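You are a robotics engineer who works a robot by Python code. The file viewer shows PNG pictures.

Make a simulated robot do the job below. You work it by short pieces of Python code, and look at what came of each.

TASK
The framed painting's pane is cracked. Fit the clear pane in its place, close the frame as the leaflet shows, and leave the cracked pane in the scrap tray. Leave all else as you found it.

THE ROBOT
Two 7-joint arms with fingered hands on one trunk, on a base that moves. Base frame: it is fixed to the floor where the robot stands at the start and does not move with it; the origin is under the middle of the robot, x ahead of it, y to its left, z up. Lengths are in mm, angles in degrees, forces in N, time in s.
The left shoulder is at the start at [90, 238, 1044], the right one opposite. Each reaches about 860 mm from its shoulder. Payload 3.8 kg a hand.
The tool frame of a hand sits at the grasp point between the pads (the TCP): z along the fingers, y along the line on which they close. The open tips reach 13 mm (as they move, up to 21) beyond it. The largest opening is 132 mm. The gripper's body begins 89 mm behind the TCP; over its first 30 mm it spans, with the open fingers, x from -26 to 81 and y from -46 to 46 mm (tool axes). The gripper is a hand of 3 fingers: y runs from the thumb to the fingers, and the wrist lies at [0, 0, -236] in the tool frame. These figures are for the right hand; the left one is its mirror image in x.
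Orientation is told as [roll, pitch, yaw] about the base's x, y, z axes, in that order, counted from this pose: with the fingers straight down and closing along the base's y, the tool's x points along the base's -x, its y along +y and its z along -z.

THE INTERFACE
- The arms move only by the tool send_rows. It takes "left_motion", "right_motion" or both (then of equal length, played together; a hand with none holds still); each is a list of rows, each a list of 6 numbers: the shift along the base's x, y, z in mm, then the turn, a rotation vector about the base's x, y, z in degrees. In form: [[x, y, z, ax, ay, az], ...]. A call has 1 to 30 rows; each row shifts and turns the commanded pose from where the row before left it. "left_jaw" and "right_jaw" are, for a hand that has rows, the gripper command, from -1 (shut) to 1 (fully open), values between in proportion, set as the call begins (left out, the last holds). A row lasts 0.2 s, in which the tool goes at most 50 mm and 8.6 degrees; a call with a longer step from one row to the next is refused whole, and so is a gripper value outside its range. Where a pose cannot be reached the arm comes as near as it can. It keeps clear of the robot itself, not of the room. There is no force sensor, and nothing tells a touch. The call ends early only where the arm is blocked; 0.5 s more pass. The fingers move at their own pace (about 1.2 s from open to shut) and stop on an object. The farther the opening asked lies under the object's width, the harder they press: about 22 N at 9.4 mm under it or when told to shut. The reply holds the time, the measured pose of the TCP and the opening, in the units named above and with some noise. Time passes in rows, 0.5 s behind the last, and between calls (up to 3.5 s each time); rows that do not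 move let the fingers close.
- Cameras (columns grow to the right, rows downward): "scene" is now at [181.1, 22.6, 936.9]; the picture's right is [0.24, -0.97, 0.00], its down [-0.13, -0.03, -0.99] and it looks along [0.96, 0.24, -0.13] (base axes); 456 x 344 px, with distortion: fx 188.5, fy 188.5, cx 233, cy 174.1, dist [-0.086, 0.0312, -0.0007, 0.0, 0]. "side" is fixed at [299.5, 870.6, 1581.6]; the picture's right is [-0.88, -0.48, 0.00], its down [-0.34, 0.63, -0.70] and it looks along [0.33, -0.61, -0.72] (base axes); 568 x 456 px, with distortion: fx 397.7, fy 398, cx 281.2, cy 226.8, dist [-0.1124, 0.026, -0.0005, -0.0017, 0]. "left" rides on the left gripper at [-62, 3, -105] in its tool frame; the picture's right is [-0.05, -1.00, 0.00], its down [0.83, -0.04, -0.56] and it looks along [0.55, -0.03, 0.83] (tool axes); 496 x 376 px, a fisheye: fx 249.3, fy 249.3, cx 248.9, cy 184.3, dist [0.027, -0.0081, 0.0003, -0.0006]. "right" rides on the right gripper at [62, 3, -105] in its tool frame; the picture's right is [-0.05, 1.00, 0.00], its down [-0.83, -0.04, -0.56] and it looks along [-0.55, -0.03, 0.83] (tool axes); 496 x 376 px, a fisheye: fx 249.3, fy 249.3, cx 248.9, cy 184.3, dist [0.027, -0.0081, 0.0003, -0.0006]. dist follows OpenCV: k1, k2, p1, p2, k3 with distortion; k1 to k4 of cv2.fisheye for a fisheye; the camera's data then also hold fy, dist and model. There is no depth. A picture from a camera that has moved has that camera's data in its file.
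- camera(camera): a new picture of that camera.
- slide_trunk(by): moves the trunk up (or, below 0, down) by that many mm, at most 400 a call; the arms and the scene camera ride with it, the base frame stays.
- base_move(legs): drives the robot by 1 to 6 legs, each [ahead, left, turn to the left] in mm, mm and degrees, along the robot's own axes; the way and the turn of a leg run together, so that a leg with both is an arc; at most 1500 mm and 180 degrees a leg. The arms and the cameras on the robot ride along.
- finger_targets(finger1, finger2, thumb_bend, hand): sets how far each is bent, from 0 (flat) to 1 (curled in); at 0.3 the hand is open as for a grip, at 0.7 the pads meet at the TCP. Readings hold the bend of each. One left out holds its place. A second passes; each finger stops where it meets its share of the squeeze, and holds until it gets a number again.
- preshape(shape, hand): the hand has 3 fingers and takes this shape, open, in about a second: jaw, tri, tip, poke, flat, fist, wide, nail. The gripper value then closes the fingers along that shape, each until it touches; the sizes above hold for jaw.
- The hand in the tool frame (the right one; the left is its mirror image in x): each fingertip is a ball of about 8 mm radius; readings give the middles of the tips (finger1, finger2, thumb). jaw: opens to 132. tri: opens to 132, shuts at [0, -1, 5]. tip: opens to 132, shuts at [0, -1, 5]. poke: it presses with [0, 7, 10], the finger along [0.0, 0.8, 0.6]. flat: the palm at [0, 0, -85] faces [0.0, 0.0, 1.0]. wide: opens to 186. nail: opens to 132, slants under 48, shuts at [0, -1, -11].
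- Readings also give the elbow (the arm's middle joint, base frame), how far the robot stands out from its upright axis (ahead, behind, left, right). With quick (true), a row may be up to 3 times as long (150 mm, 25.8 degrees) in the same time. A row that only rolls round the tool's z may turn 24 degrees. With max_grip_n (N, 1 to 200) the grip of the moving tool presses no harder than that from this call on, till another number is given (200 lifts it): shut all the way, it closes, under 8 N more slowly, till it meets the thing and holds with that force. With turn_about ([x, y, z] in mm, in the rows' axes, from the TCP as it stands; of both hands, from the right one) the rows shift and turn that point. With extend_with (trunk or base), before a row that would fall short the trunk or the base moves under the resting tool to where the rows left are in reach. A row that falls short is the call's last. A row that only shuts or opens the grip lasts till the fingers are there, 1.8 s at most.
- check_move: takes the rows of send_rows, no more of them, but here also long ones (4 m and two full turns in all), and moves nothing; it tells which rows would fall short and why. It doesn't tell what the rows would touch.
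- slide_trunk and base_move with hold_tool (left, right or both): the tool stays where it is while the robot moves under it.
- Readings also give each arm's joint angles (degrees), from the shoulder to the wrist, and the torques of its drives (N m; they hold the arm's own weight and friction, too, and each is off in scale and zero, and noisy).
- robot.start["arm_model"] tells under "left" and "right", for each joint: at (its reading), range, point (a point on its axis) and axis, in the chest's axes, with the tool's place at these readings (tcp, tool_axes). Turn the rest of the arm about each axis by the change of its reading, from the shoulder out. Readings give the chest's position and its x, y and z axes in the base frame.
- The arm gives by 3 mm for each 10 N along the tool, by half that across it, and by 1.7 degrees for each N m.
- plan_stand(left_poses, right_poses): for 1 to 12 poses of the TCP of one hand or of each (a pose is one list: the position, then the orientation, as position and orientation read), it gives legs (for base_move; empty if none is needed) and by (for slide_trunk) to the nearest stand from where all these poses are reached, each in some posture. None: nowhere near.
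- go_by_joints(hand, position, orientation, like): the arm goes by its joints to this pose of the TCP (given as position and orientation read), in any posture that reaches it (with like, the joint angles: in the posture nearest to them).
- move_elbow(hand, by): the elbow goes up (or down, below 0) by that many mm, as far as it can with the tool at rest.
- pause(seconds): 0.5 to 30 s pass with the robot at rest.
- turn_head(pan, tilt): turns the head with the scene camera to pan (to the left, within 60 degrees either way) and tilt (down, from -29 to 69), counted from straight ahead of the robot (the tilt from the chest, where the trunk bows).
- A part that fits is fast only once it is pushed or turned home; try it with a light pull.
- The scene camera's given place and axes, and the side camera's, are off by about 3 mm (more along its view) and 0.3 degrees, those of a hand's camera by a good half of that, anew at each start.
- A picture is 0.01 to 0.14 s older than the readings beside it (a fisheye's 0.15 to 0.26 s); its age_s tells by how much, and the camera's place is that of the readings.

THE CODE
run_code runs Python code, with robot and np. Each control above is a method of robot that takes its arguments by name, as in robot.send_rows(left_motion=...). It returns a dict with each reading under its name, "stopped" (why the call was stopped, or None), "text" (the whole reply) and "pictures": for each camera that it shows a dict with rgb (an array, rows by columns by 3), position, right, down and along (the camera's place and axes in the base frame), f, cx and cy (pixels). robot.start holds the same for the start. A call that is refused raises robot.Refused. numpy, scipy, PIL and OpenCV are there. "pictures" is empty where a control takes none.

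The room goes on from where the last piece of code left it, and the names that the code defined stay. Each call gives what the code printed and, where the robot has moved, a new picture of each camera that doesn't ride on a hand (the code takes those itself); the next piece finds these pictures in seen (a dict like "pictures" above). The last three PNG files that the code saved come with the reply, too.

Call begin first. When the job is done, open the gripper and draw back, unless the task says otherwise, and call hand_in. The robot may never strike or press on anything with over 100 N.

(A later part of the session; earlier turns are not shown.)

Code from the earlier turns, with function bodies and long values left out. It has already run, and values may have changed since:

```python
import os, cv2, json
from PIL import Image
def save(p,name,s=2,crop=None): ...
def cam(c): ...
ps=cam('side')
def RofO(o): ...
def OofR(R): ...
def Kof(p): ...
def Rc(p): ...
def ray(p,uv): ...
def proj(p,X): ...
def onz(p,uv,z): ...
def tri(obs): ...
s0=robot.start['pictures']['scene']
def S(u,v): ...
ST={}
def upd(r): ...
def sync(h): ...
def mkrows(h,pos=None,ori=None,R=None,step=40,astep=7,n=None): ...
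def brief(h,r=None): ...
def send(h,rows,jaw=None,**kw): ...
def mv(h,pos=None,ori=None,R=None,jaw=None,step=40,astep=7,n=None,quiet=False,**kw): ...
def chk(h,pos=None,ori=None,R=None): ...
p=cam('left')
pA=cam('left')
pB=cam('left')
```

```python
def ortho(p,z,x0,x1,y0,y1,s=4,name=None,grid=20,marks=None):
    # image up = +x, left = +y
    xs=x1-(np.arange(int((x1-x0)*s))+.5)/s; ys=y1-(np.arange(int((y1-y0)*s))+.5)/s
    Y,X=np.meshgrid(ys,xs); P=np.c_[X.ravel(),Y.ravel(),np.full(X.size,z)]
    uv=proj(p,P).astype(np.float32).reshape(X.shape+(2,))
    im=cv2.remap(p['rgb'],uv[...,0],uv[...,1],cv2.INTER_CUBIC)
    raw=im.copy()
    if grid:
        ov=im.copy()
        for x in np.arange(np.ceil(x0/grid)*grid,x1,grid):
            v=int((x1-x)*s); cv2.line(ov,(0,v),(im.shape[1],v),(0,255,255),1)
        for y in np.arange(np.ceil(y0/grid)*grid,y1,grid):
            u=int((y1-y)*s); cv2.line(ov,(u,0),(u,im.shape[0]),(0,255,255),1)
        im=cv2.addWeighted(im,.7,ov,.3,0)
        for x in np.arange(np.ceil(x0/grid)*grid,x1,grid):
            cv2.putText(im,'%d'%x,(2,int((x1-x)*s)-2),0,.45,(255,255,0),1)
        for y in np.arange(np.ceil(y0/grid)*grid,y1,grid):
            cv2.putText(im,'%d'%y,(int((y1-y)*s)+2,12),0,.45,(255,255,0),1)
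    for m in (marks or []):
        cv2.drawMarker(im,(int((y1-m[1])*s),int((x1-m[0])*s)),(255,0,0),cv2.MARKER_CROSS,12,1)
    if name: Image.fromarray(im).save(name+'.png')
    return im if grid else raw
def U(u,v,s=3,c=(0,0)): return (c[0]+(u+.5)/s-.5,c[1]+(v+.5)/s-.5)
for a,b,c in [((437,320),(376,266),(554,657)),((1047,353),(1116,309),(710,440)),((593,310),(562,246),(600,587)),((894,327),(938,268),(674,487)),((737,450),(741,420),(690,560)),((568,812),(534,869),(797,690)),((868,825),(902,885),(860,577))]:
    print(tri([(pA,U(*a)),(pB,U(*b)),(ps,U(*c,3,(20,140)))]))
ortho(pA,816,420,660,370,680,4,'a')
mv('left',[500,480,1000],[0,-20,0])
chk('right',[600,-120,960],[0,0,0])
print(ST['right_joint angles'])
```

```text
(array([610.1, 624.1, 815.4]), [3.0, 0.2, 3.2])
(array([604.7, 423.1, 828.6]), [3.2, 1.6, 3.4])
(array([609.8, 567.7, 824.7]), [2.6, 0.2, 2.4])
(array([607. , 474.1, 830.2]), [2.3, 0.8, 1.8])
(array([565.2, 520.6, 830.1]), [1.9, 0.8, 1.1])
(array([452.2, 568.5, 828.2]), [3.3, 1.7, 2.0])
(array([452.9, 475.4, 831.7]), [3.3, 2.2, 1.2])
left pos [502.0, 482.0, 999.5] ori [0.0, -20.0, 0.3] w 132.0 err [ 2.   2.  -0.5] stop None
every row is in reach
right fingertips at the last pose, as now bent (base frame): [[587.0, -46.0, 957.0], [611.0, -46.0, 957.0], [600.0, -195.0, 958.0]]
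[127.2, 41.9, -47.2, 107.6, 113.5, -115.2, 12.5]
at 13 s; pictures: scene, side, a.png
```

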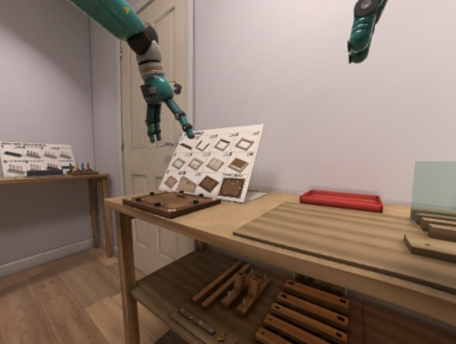

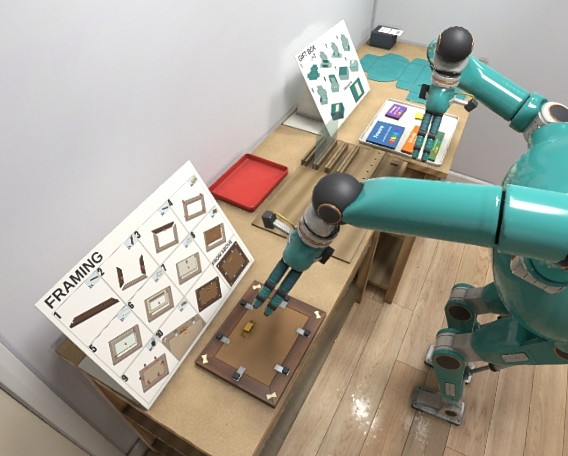

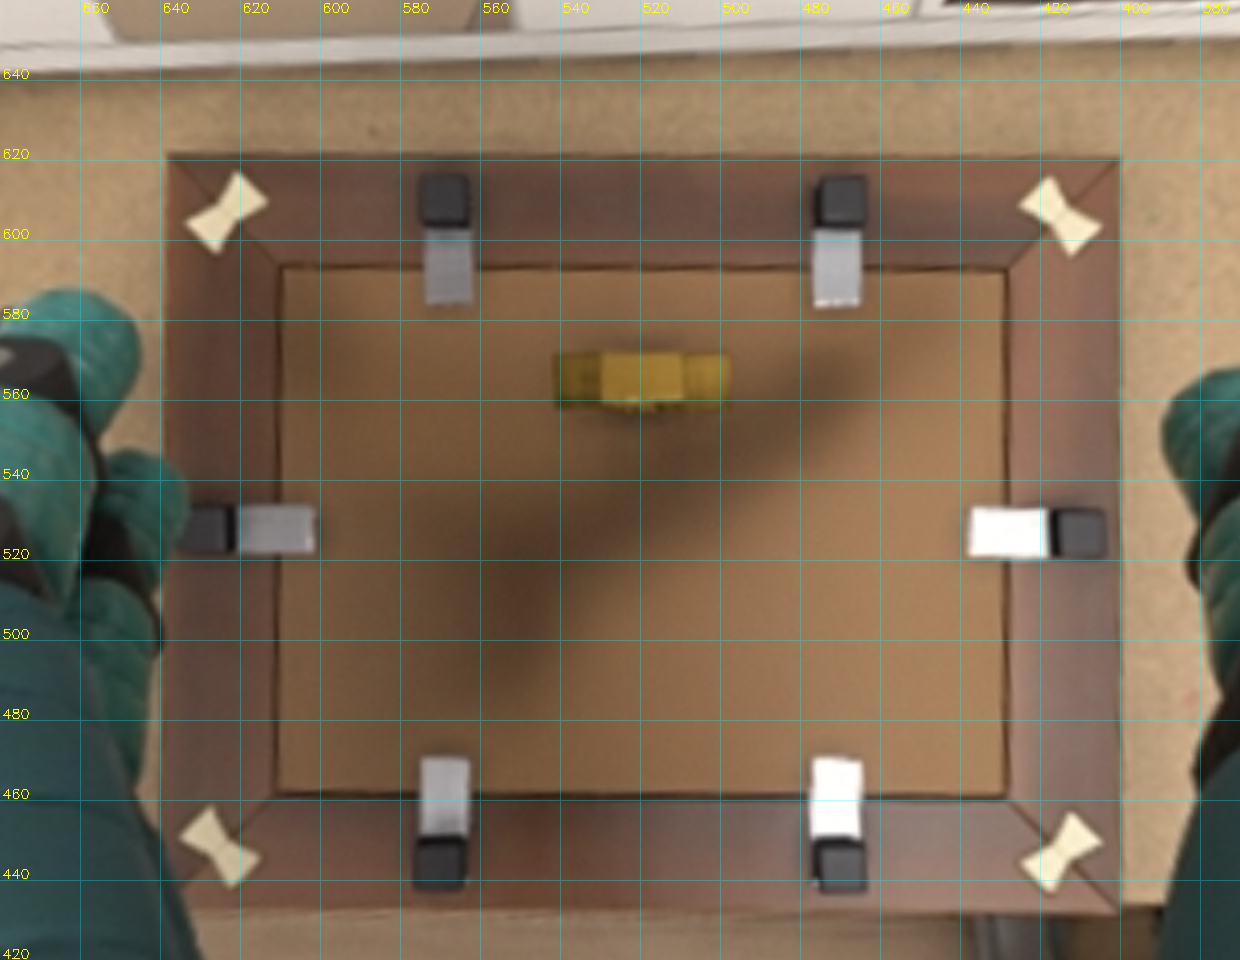

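```python
mv('right',[560,-100,1020],[0,0,0])
rA=cam('right');save(rA,'a',3)
mv('right',[560,-100,920],[0,0,0])
rB=cam('right');save(rB,'b',3)
print(ST['right_joint angles'])
```

```text
right pos [559.3, -100.2, 1020.3] ori [0.0, 0.2, 0.0] w 132.0 err [-0.7 -0.2  0.3] stop None
right pos [560.2, -99.5, 922.1] ori [0.0, 0.0, -0.1] w 132.0 err [0.2 0.5 2.1] stop None
[125.3, 53.5, -77.0, 85.9, 102.5, -94.5, -29.2]
at 16 s; pictures: scene, side, a.png, b.png
```

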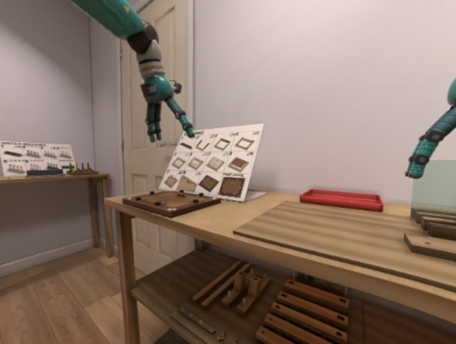

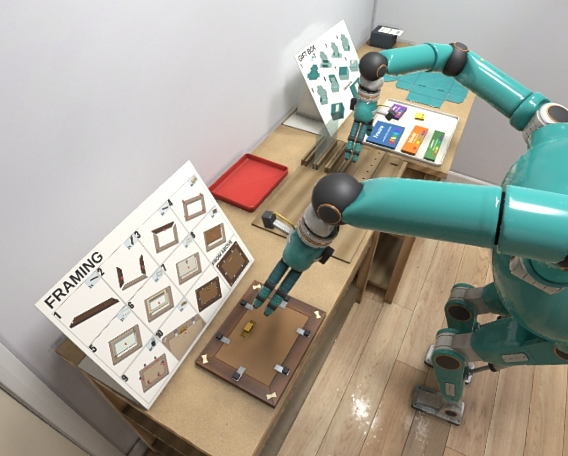

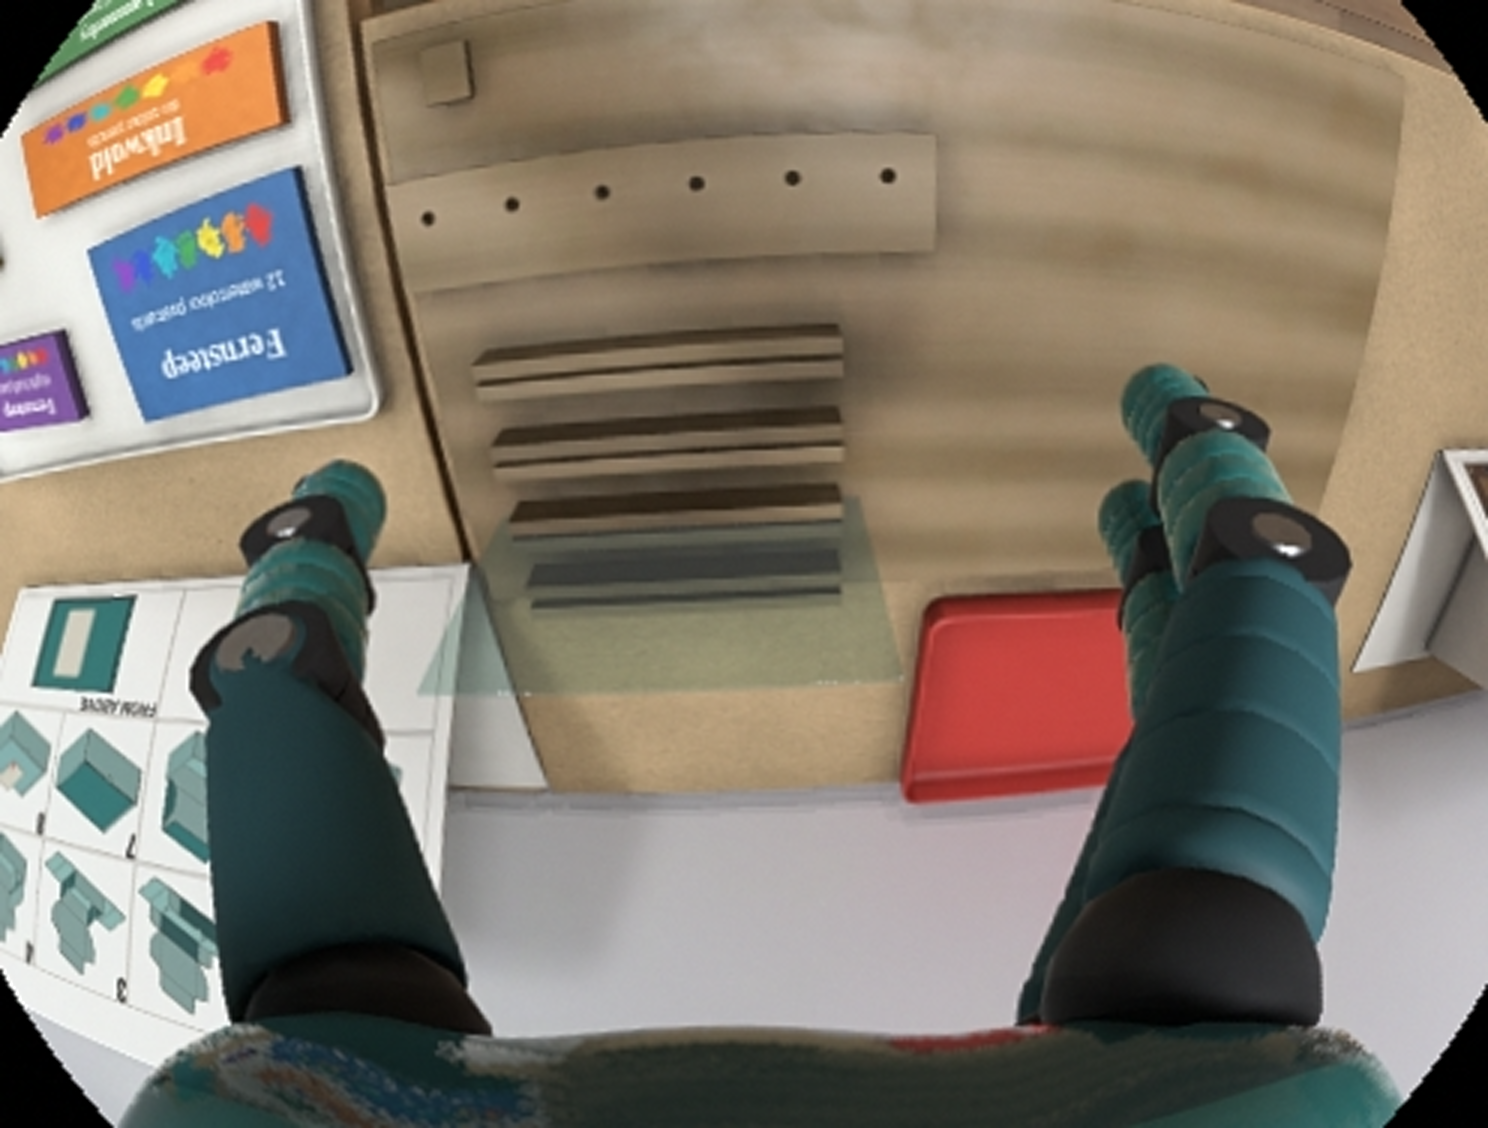

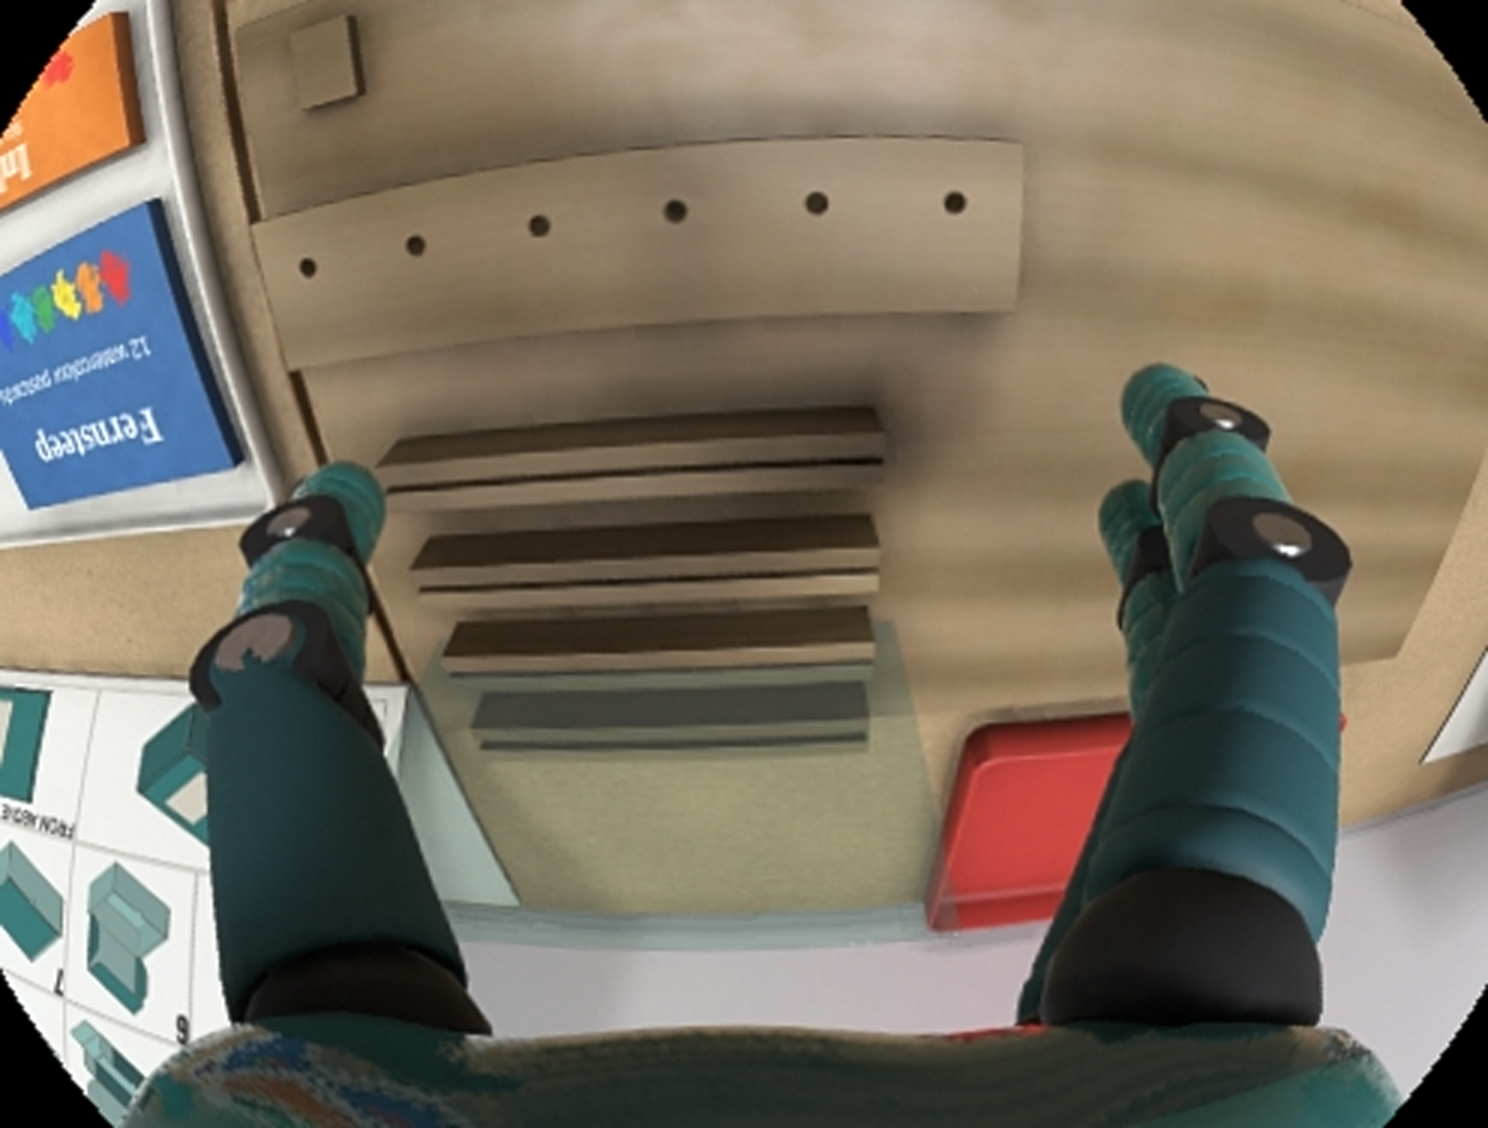

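```python
prs={'h1':((887,176),(955,202)),'h2':((792,178),(816,203)),'h3':((696,183),(675,211)),'h4':((602,192),(539,225)),'h5':((512,204),(415,245)),'h6':((428,218),(308,267)),
'strip_c':((936,135),(1022,143)),'strip_c2':((934,249),(1017,310)),'pad':((467,41),(350,16)),'pad2':((468,95),(357,93)),
'r1 top near L':((842,337),(884,431)),'r1 bot':((839,324),(876,406)),'r1 top near R':((474,368),(378,466)),'r2':((843,421),(878,546)),'r3':((842,503),(873,641)),
'tray':((912,801),(935,930)),'board':((466,560),(408,683))}
for k,(a,b) in prs.items(): print(k,tri([(rA,U(*a)),(rB,U(*b))]))
print('pane TL',tri([(rA,U(903,679)),(s0,(309.5,149.5))]))
print('pane TR',tri([(rA,U(418,694)),(s0,(387,149.5))]))
ortho(rA,805,430,930,-300,280,2,'a')
```

```text
h1 (array([520.7, -48. , 839.3]), [0.9, 0.9])
h2 (array([522.4, -82.2, 825.3]), [1.0, 1.0])
h3 (array([ 526.8, -122.8,  785.8]), [0.3, 0.3])
h4 (array([ 524.8, -161.3,  805.4]), [0.4, 0.4])
h5 (array([ 524.2, -198.3,  814.1]), [0.5, 0.5])
h6 (array([ 524.2, -236.2,  815.7]), [0.5, 0.5])
strip_c (array([504.9, -27.9, 831.7]), [0.8, 0.8])
strip_c2 (array([550. , -28.3, 835.3]), [0.9, 0.9])
pad (array([ 452. , -207.6,  815.9]), [1.0, 1.0])
pad2 (array([ 474.2, -214.2,  804.6]), [0.8, 0.8])
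r1 top near L (array([588.7, -63.6, 827.9]), [1.0, 1.0])
r1 bot (array([588.9, -62.7, 808. ]), [0.8, 0.8])
r1 top near R (array([ 592.9, -225.8,  821.7]), [0.8, 0.8])
r2 (array([624. , -64.5, 835.3]), [0.3, 0.3])
r3 (array([667.2, -63.7, 830.1]), [0.6, 0.6])
tray (array([899.6, -10.3, 823.8]), [0.2, 0.2])
board (array([ 710.5, -264.8,  798.8]), [1.3, 1.3])
pane TL (array([680.4, -50.6, 935.5]), [2.4, 2.4])
pane TR (array([ 678.6, -227.3,  939. ]), [4.6, 4.6])
at 16 s; pictures: a.png
```

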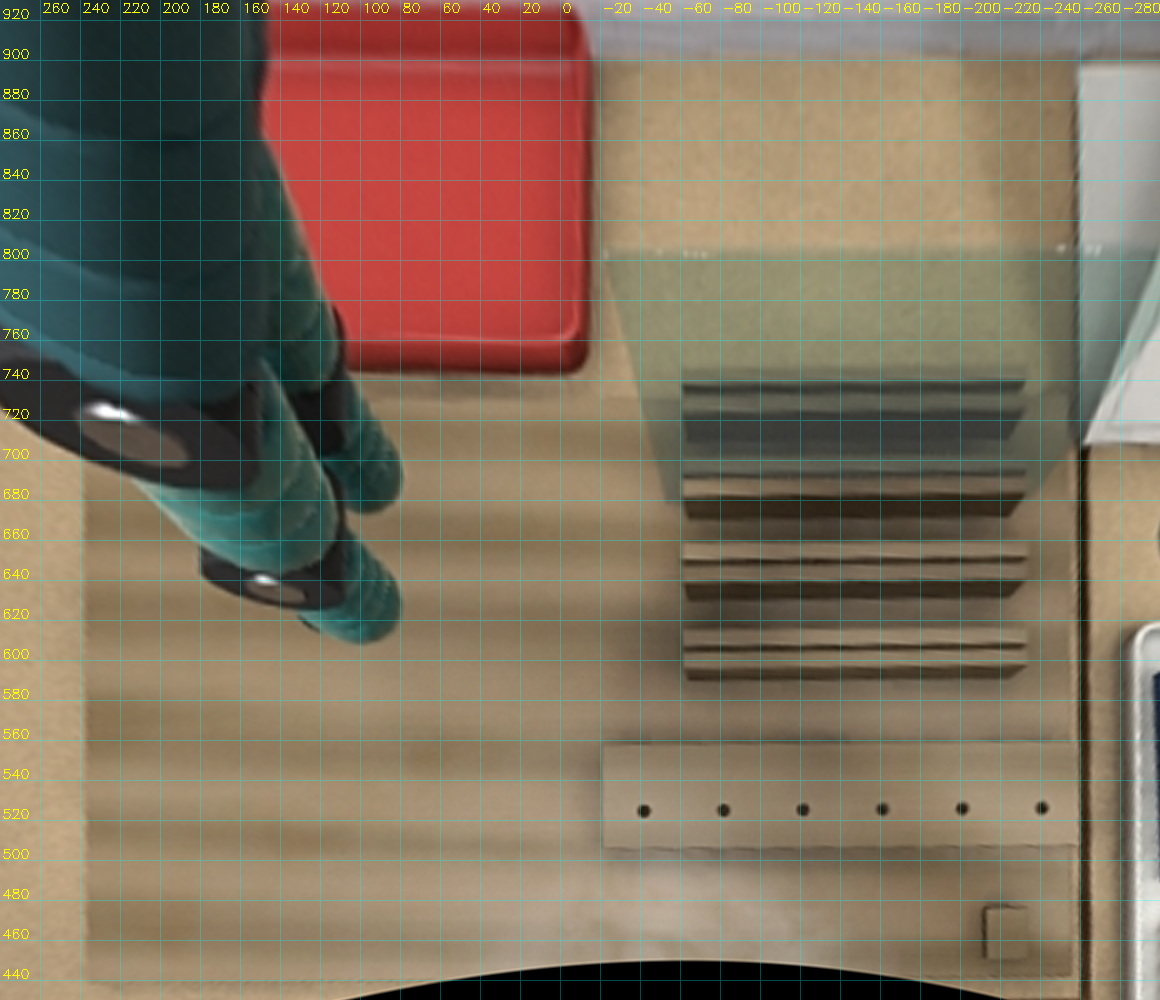

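```python
import time
mv('right',[450,-200,1030],[0,0,0])
mv('left',[450,330,1020],[0,0,0])
r=upd(robot.base_move(legs=[[0,500,0]]))
print(r['text'])
sync('left');sync('right')
```

```text
right pos [448.6, -200.7, 1032.6] ori [0.1, -0.1, -0.1] w 132.0 err [-1.4 -0.7  2.6] stop None
left pos [451.6, 332.7, 1020.7] ori [0.1, -0.1, -0.1] w 132.0 err [1.6 2.7 0.7] stop None
t: 23.4
left_position: [454.1, 824.9, 1019.2]
left_orientation: [-0.1, -0.1, -0.3]
left_width: 132.0
left_shape: jaw
left_bend: [0.3, 0.3, 0.3]
left_fingertips: [[-12.2, 73.9, 5.0], [12.1, 74.8, 4.7], [-0.4, -74.9, 3.6]]
left_joint angles: [15.1, 139.2, 21.0, 98.6, -44.8, 83.6, -64.1]
left_joint torques: [7.3, 7.83, 5.13, -3.67, -0.04, -0.03, 0.03]
left_elbow: [177.9, 937.3, 1269.3]
right_position: [449.0, 291.5, 1032.1]
right_orientation: [-0.1, 0.0, -0.3]
right_width: 132.0
right_shape: jaw
right_bend: [0.3, 0.3, 0.3]
right_fingertips: [[11.7, 74.1, 5.1], [-12.1, 74.4, 5.4], [-0.1, -74.4, 4.5]]
right_joint angles: [131.5, 76.8, -67.6, 107.7, 116.1, -106.0, -24.4]
right_joint torques: [10.94, 1.83, 5.4, -2.5, 0.02, 0.05, -0.01]
right_elbow: [308.0, 50.8, 1174.2]
trunk travel left (down, up): [-350.0, 131.0]
robot x, y, heading: [1.5, 493.7, -0.4]
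stands out: [539.0, 280.0, 523.0, 513.0]
chest position: [47.9, 494.2, 1049.2]
chest axes: [[0.8742, -0.0039, -0.4856], [0.0047, 1.0, 0.0004], [0.4856, -0.0026, 0.8742]]
head pan, tilt: [34.3, 5.0]
at 23 s; pictures: scene, side
```

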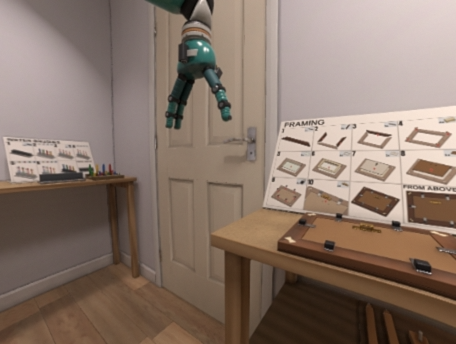

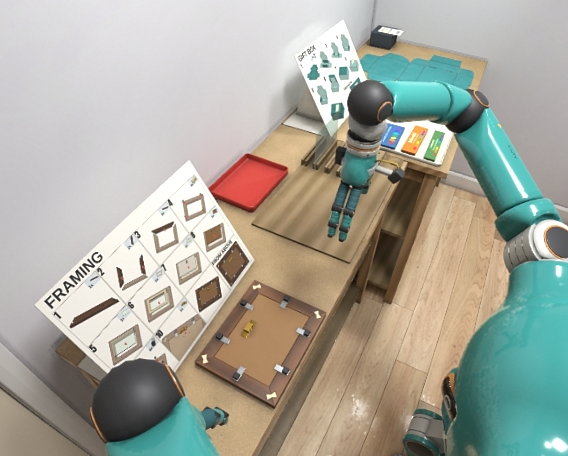

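```python
r=upd(robot.turn_head(pan=0,tilt=5));print(ST['head pan, tilt'])
mv('right',[400,450,930],[0,0,0])
ims=[];ims2=[]
def hold(h,jaw,n=1,**kw):
    return send(h,[[0]*6]*n,jaw,**kw)
for sh,j in [('jaw',-1),('tip',-0.6),('tip',-1),('nail',-0.6),('nail',-1),('poke',None)]:
    upd(robot.preshape(shape=sh,hand='right'))
    if j is not None: hold('right',j,2)
    print(sh,j,ST['right_width'],ST['right_bend'],ST['right_fingertips'])
    p=cam('scene');q=cam('right')
    u,v=proj(p,ST['right_position'])[0].astype(int)
    ims.append(cv2.resize(p['rgb'][max(v-115,0):v+25,u-70:u+70],(420,420),interpolation=cv2.INTER_CUBIC))
    ims2.append(cv2.resize(q['rgb'][90:300,144:354],(420,420),interpolation=cv2.INTER_CUBIC))
Image.fromarray(np.vstack([np.hstack(ims[:3]),np.hstack(ims[3:])])).save('a.png')
Image.fromarray(np.vstack([np.hstack(ims2[:3]),np.hstack(ims2[3:])])).save('b.png')
```

```text
[0.0, 5.0]
right pos [402.6, 451.6, 931.6] ori [-0.1, 0.1, -0.4] w 132.0 err [2.6 1.6 1.6] stop None
jaw -1 0.0 [0.72, 0.72, 0.71] [[11.8, 2.1, 4.1], [-12.0, 1.6, 4.1], [-0.4, -4.7, 3.2]]
tip -0.6 27.8 [0.63, 0.63, 0.61] [[12.6, 20.0, 5.0], [-12.4, 20.4, 5.2], [-0.3, -22.3, 4.6]]
tip -1 0.2 [0.73, 0.73, 0.72] [[11.7, 1.7, 4.5], [-12.4, 0.9, 4.4], [0.6, -2.6, 2.9]]
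nail -0.6 26.0 [0.68, 0.68, 0.51] [[12.4, 20.8, -10.7], [-13.1, 21.2, -11.4], [-0.8, -22.9, -11.8]]
nail -1 0.0 [0.76, 0.76, 0.87] [[11.0, 4.8, -11.0], [-12.1, 4.0, -11.3], [0.2, -7.3, -12.3]]
poke None 0.0 [0.73, 0.73, 1.0] [[12.3, 16.8, -18.2], [-11.4, 16.0, -17.9], [-0.7, 27.9, -12.3]]
at 55 s; pictures: scene, side, a.png, b.png
```

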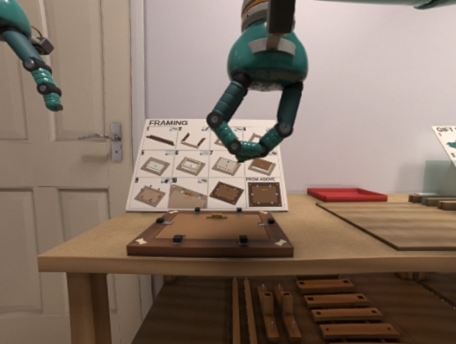

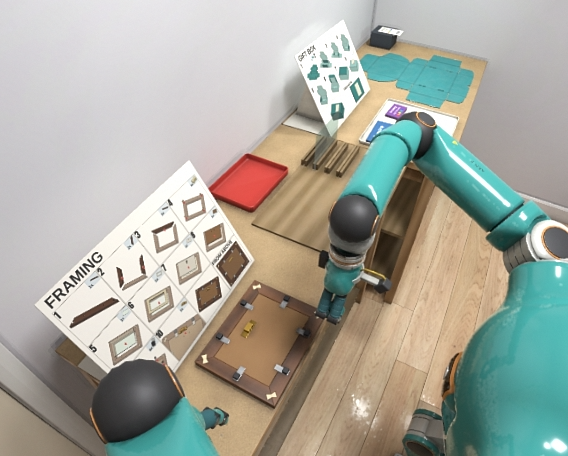

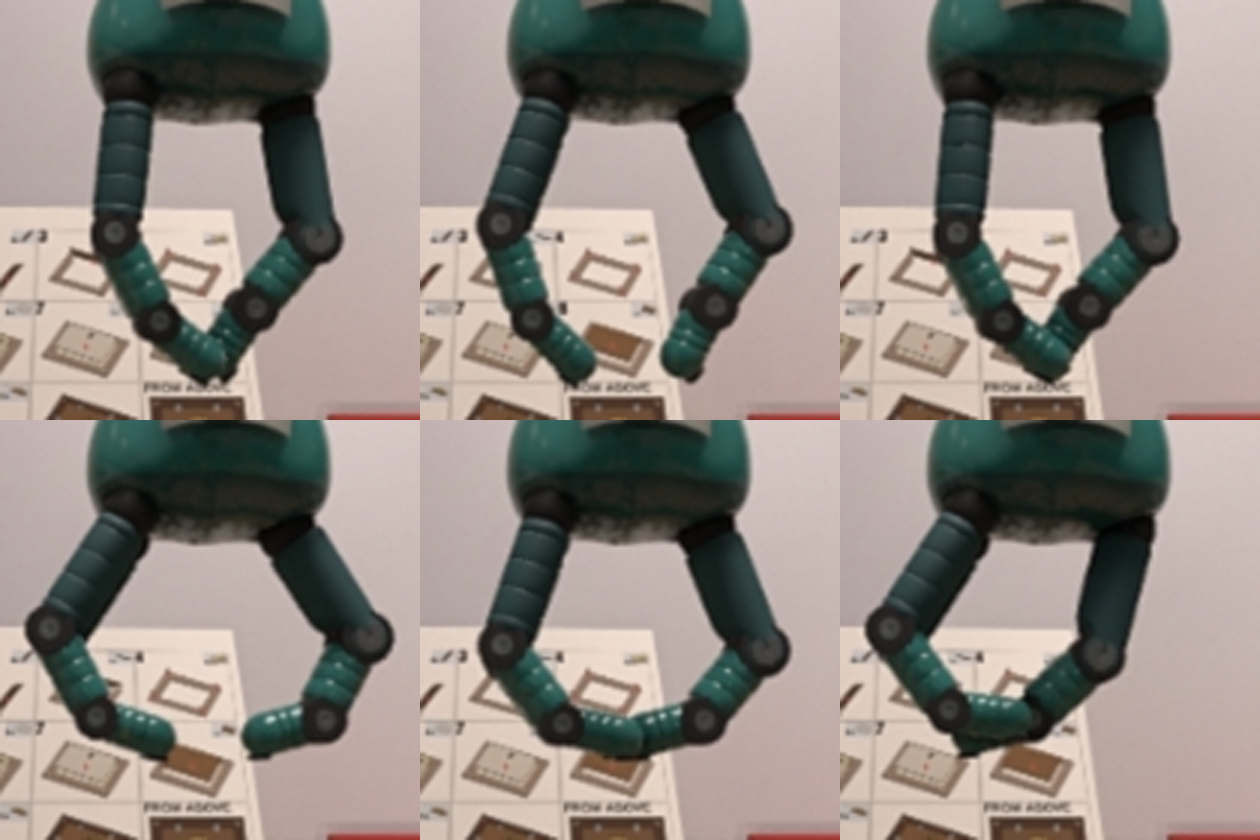

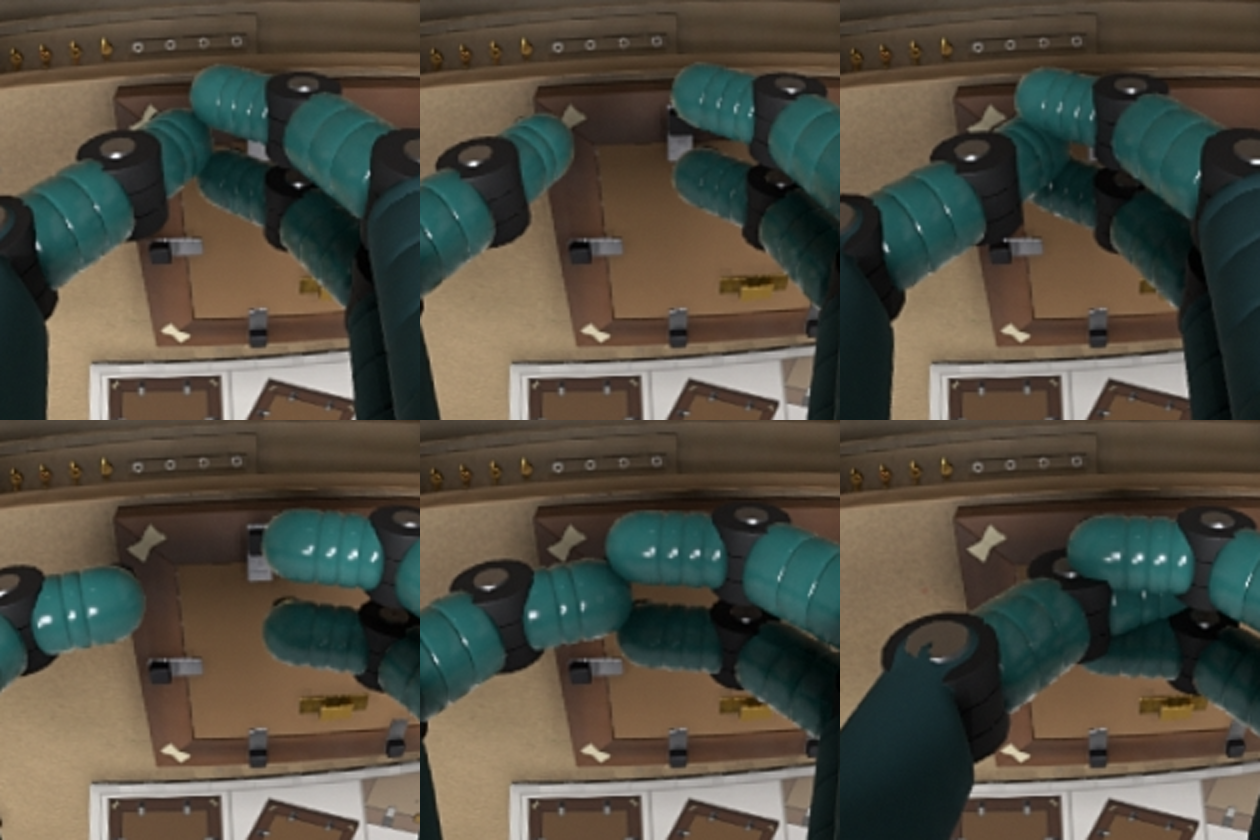

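```python
ims=[];ims2=[]
def snap(lbl):
    print(lbl,ST['right_width'],ST['right_bend'],ST['right_fingertips'])
    p=cam('scene')
    u,v=proj(p,ST['right_position'])[0].astype(int)
    ims.append(cv2.resize(p['rgb'][max(v-125,0):v+35,u-80:u+80],(400,400),interpolation=cv2.INTER_CUBIC))
upd(robot.preshape(shape='jaw',hand='right'));snap('jaw')
upd(robot.preshape(shape='poke',hand='right'));snap('poke')
upd(robot.preshape(shape='jaw',hand='right'))
upd(robot.preshape(shape='flat',hand='right'));snap('flat')
upd(robot.preshape(shape='jaw',hand='right'))
upd(robot.finger_targets(finger1=0.5,finger2=0.0,thumb_bend=0.0,hand='right'));snap('.5 0 0')
upd(robot.finger_targets(finger1=0.6,finger2=1.0,thumb_bend=0.15,hand='right'));snap('.6 1 .15')
upd(robot.finger_targets(finger1=0.3,finger2=0.3,thumb_bend=0.15,hand='right'))
upd(robot.finger_targets(finger1=0.15,finger2=0.15,thumb_bend=0.85,hand='right'));snap('.15 .15 .85')
upd(robot.preshape(shape='jaw',hand='right'))
Image.fromarray(np.vstack([np.hstack(ims[:3]),np.hstack(ims[3:])])).save('a.png')
```

```text
jaw 128.7 [0.34, 0.34, 0.31] [[12.4, 67.6, 6.5], [-12.6, 67.7, 6.8], [0.0, -68.4, 7.1]]
poke 0.0 [0.73, 0.74, 1.0] [[12.4, 15.3, -18.0], [-11.7, 13.8, -18.1], [0.2, 26.2, -13.1]]
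flat 0.2 [0.57, 0.56, 0.18] [[12.1, 22.5, 16.1], [-12.8, 23.3, 15.5], [0.2, 21.2, 1.8]]
.5 0 0 131.4 [0.44, 0.0, 0.0] [[12.5, 49.8, 6.6], [-11.7, 104.0, -12.7], [-0.3, -95.4, -9.0]]
.6 1 .15 100.2 [0.6, 0.42, 0.31] [[11.7, 25.0, 6.1], [-12.3, 52.7, 12.2], [-0.4, -88.4, -3.1]]
.15 .15 .85 104.9 [0.15, 0.15, 0.3] [[12.2, 88.9, -3.1], [-13.2, 89.7, -1.8], [0.4, -29.1, 14.3]]
at 67 s; pictures: scene, side, a.png
```

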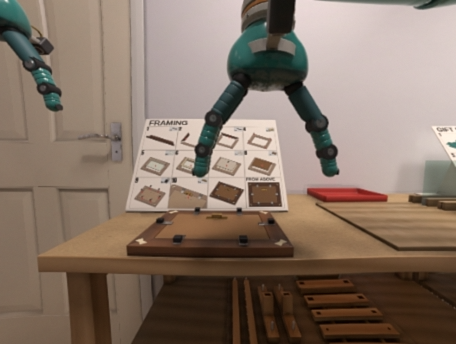

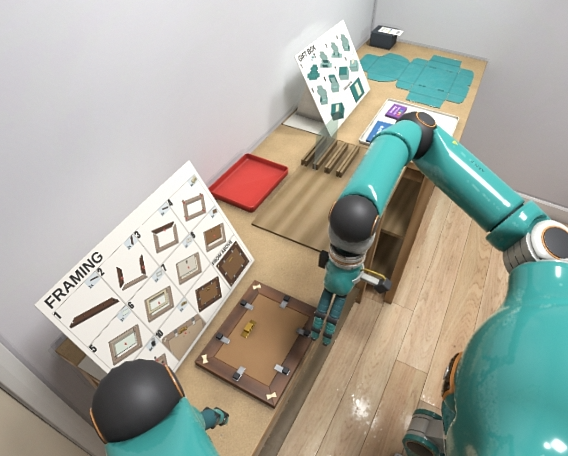

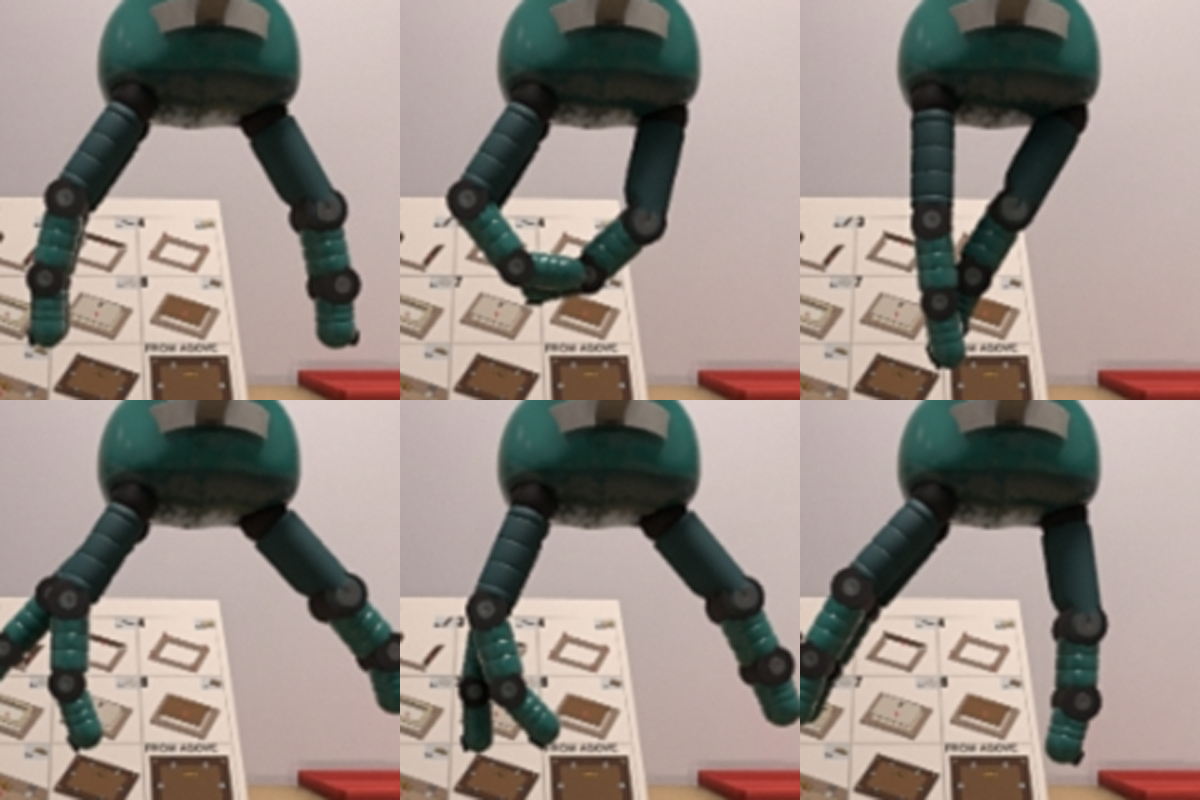

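```python
def rd():
    return upd(robot.pause(seconds=0.5))
def shot(h):
    r=robot.camera(camera=h); p=dict(r['pictures'][h])
    if h+'_position' in r: upd(r)
    p['tp']=np.array(ST[h+'_position']);p['to']=np.array(ST[h+'_orientation']);p['hand']=h;p['tips']=np.array(ST[h+'_fingertips'])
    return p
print(robot.camera(camera='right').keys())
for i in range(3):
    rd();brief('right')
VR=[]
for pos,ori in [([470,520,900],[0,0,0]),([520,520,930],[0,25,0]),([480,460,910],[0,0,30]),([520,480,910],[0,0,80]),([480,560,910],[0,0,-30]),([430,520,880],[0,-15,0])]:
    mv('right',pos,ori);rd();brief('right');VR.append(shot('right'))
    print(ST['right_joint angles'])
Image.fromarray(np.vstack([np.hstack([p['rgb'] for p in VR[:3]]),np.hstack([p['rgb'] for p in VR[3:]])])).save('a.png')
mv('right',[450,300,1000],[0,0,0])
```

```text
dict_keys(['stopped', 'text', 'taken', 'pictures'])
right pos [402.7, 451.7, 931.5] ori [-0.1, -0.1, 0.1] w 131.4 err [2.7 1.7 1.5] stop None
right pos [402.7, 451.7, 931.5] ori [-0.1, -0.1, 0.1] w 131.4 err [2.7 1.7 1.5] stop None
right pos [402.7, 451.7, 931.5] ori [-0.1, -0.1, 0.1] w 131.4 err [2.7 1.7 1.5] stop None
right pos [470.2, 520.9, 901.7] ori [-0.2, 0.1, 0.1] w 131.4 err [0.2 0.9 1.7] stop None
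right pos [470.2, 521.2, 902.1] ori [0.0, -0.1, 0.1] w 131.4 err [0.2 1.2 2.1] stop None
[128.8, 39.2, -77.7, 94.5, 103.2, -90.3, -6.8]
right pos [521.2, 521.3, 931.2] ori [0.3, 25.2, 0.3] w 131.4 err [1.2 1.3 1.2] stop None
right pos [521.0, 521.2, 931.3] ori [0.1, 25.1, 0.1] w 131.4 err [1.  1.2 1.3] stop None
[128.2, 23.8, -75.3, 46.1, 116.8, -111.9, -34.6]
right pos [480.3, 461.2, 912.0] ori [0.2, -0.2, 30.2] w 131.4 err [0.3 1.2 2. ] stop None
right pos [480.4, 461.4, 912.1] ori [0.2, -0.1, 30.1] w 131.4 err [0.4 1.4 2.1] stop None
[124.1, 48.4, -73.2, 99.9, 102.0, -93.5, -40.5]
right pos [519.2, 481.8, 910.7] ori [0.3, 0.1, 79.9] w 131.4 err [-0.8  1.8  0.7] stop None
right pos [519.0, 481.6, 910.6] ori [0.3, 0.0, 79.7] w 131.4 err [-1.   1.6  0.6] stop None
[122.9, 41.9, -71.2, 87.6, 98.7, -96.6, -96.3]
right pos [481.3, 561.5, 911.2] ori [0.1, 0.1, -30.2] w 131.4 err [1.3 1.5 1.2] stop None
right pos [481.4, 561.3, 911.0] ori [0.1, 0.2, -29.9] w 131.4 err [1.4 1.3 1. ] stop None
[129.7, 31.9, -77.4, 85.2, 102.8, -91.1, 21.5]
right pos [429.3, 520.3, 880.6] ori [0.1, -14.8, -0.3] w 131.4 err [-0.7  0.3  0.6] stop None
right pos [429.3, 520.1, 880.6] ori [0.1, -14.9, -0.2] w 131.4 err [-0.7  0.1  0.6] stop None
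[131.1, 40.6, -81.4, 115.6, 88.9, -85.4, 13.9]
right pos [449.7, 301.7, 1000.7] ori [0.0, 0.0, 0.2] w 131.4 err [-0.3  1.7  0.7] stop None
at 84 s; pictures: scene, side, a.png
```

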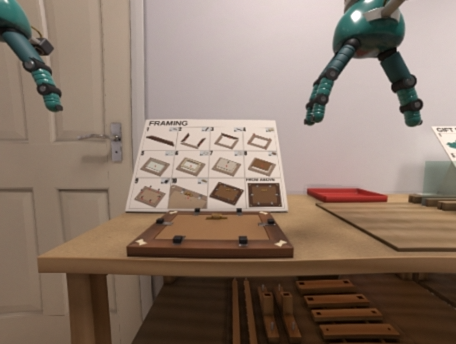

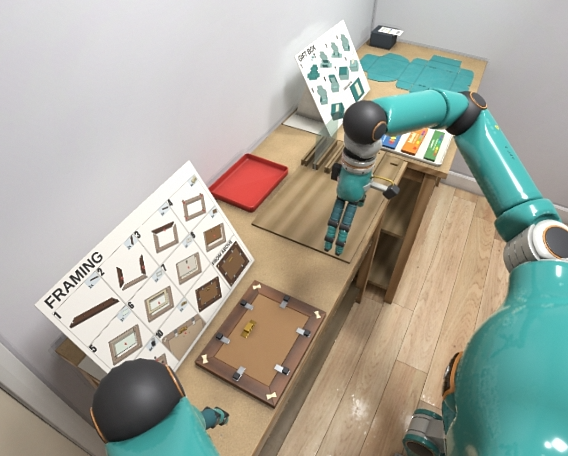

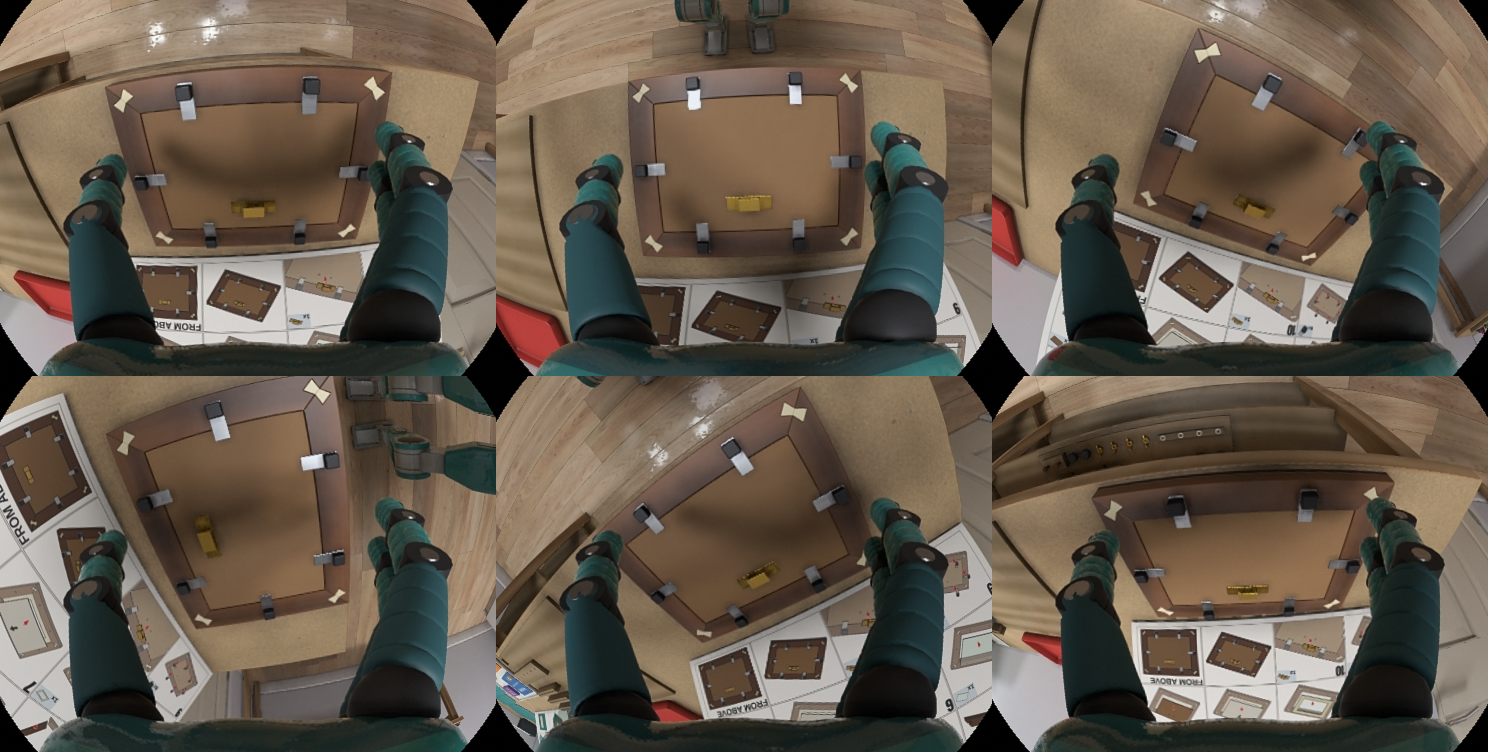

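```python
VL=[]
mv('left',[520,650,980],[0,0,0])
for pos,ori in [([560,520,920],[0,0,0]),([540,520,920],[0,-25,0]),([540,560,920],[0,0,40]),([520,560,910],[0,0,90]),([490,560,910],[0,0,140]),([470,520,905],[0,0,170])]:
    mv('left',pos,ori);rd();VL.append(shot('left'))
    print(ST['left_joint angles'])
Image.fromarray(np.vstack([np.hstack([p['rgb'] for p in VL[:3]]),np.hstack([p['rgb'] for p in VL[3:]])])).save('a.png')
mv('left',[450,700,980],[0,0,150])
```

```text
!! None ['left hand out of reach, approached as far as the arm can: row 5 (row 5: joint 2 at its end (1 is at the shoulder); short by 39.0 mm and 0.0 degrees)']
left pos [505.4, 688.5, 989.8] ori [-0.1, -0.1, -0.2] w 132.0 err [0. 0. 0.] stop None
!! None ['left hand out of reach, approached as far as the arm can: row 1 (row 1: joint 2 at its end (1 is at the shoulder); short by 39.0 mm and 0.0 degrees)']
left pos [506.3, 688.5, 986.9] ori [-0.2, -0.3, 0.4] w 132.0 err [0. 0. 0.] stop None
[-41.7, 146.8, 92.5, 89.3, -67.0, 96.2, -37.8]
!! None ['left hand out of reach, approached as far as the arm can: row 1 (row 1: joint 2 at its end (1 is at the shoulder); short by 36.0 mm and 4.0 degrees)']
left pos [505.5, 685.9, 987.1] ori [-0.1, -0.7, 0.4] w 132.0 err [0. 0. 0.] stop None
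[-41.7, 146.8, 92.4, 89.9, -67.3, 95.6, -37.3]
!! None ['left hand out of reach, approached as far as the arm can: row 1 (row 1: joint 2 at its end (1 is at the shoulder); short by 24.0 mm and 6.0 degrees)']
left pos [507.0, 685.7, 987.9] ori [-0.6, -0.7, 0.8] w 132.0 err [0. 0. 0.] stop None
[-41.8, 146.7, 92.5, 89.7, -67.1, 95.3, -37.1]
!! None ['left hand out of reach, approached as far as the arm can: row 1 (row 1: joint 2 at its end (1 is at the shoulder); short by 10.0 mm and 5.0 degrees)']
left pos [507.5, 684.8, 987.5] ori [-0.7, -1.2, 2.3] w 132.0 err [0. 0. 0.] stop None
[-41.6, 146.6, 92.2, 90.3, -67.4, 94.7, -35.2]
!! None ['left hand out of reach, approached as far as the arm can: row 1 (row 1: joint 2 at its end (1 is at the shoulder); short by 5.0 mm and 3.0 degrees)']
left pos [505.6, 683.0, 985.0] ori [-0.7, -1.2, 6.3] w 132.0 err [0. 0. 0.] stop None
[-41.1, 146.7, 91.4, 90.4, -67.2, 94.3, -31.2]
!! None ['left hand out of reach, approached as far as the arm can: row 1 (row 1: joint 2 at its end (1 is at the shoulder); short by 6.0 mm and 3.0 degrees)']
left pos [507.2, 682.2, 983.7] ori [-0.9, -1.2, 9.8] w 132.0 err [0. 0. 0.] stop None
[-40.8, 146.6, 90.8, 90.5, -66.9, 93.6, -27.6]
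left pos [451.0, 699.6, 979.3] ori [-0.1, 0.1, 150.6] w 132.0 err [ 1.  -0.4 -0.7] stop None
at 96 s; pictures: scene, side, a.png
```

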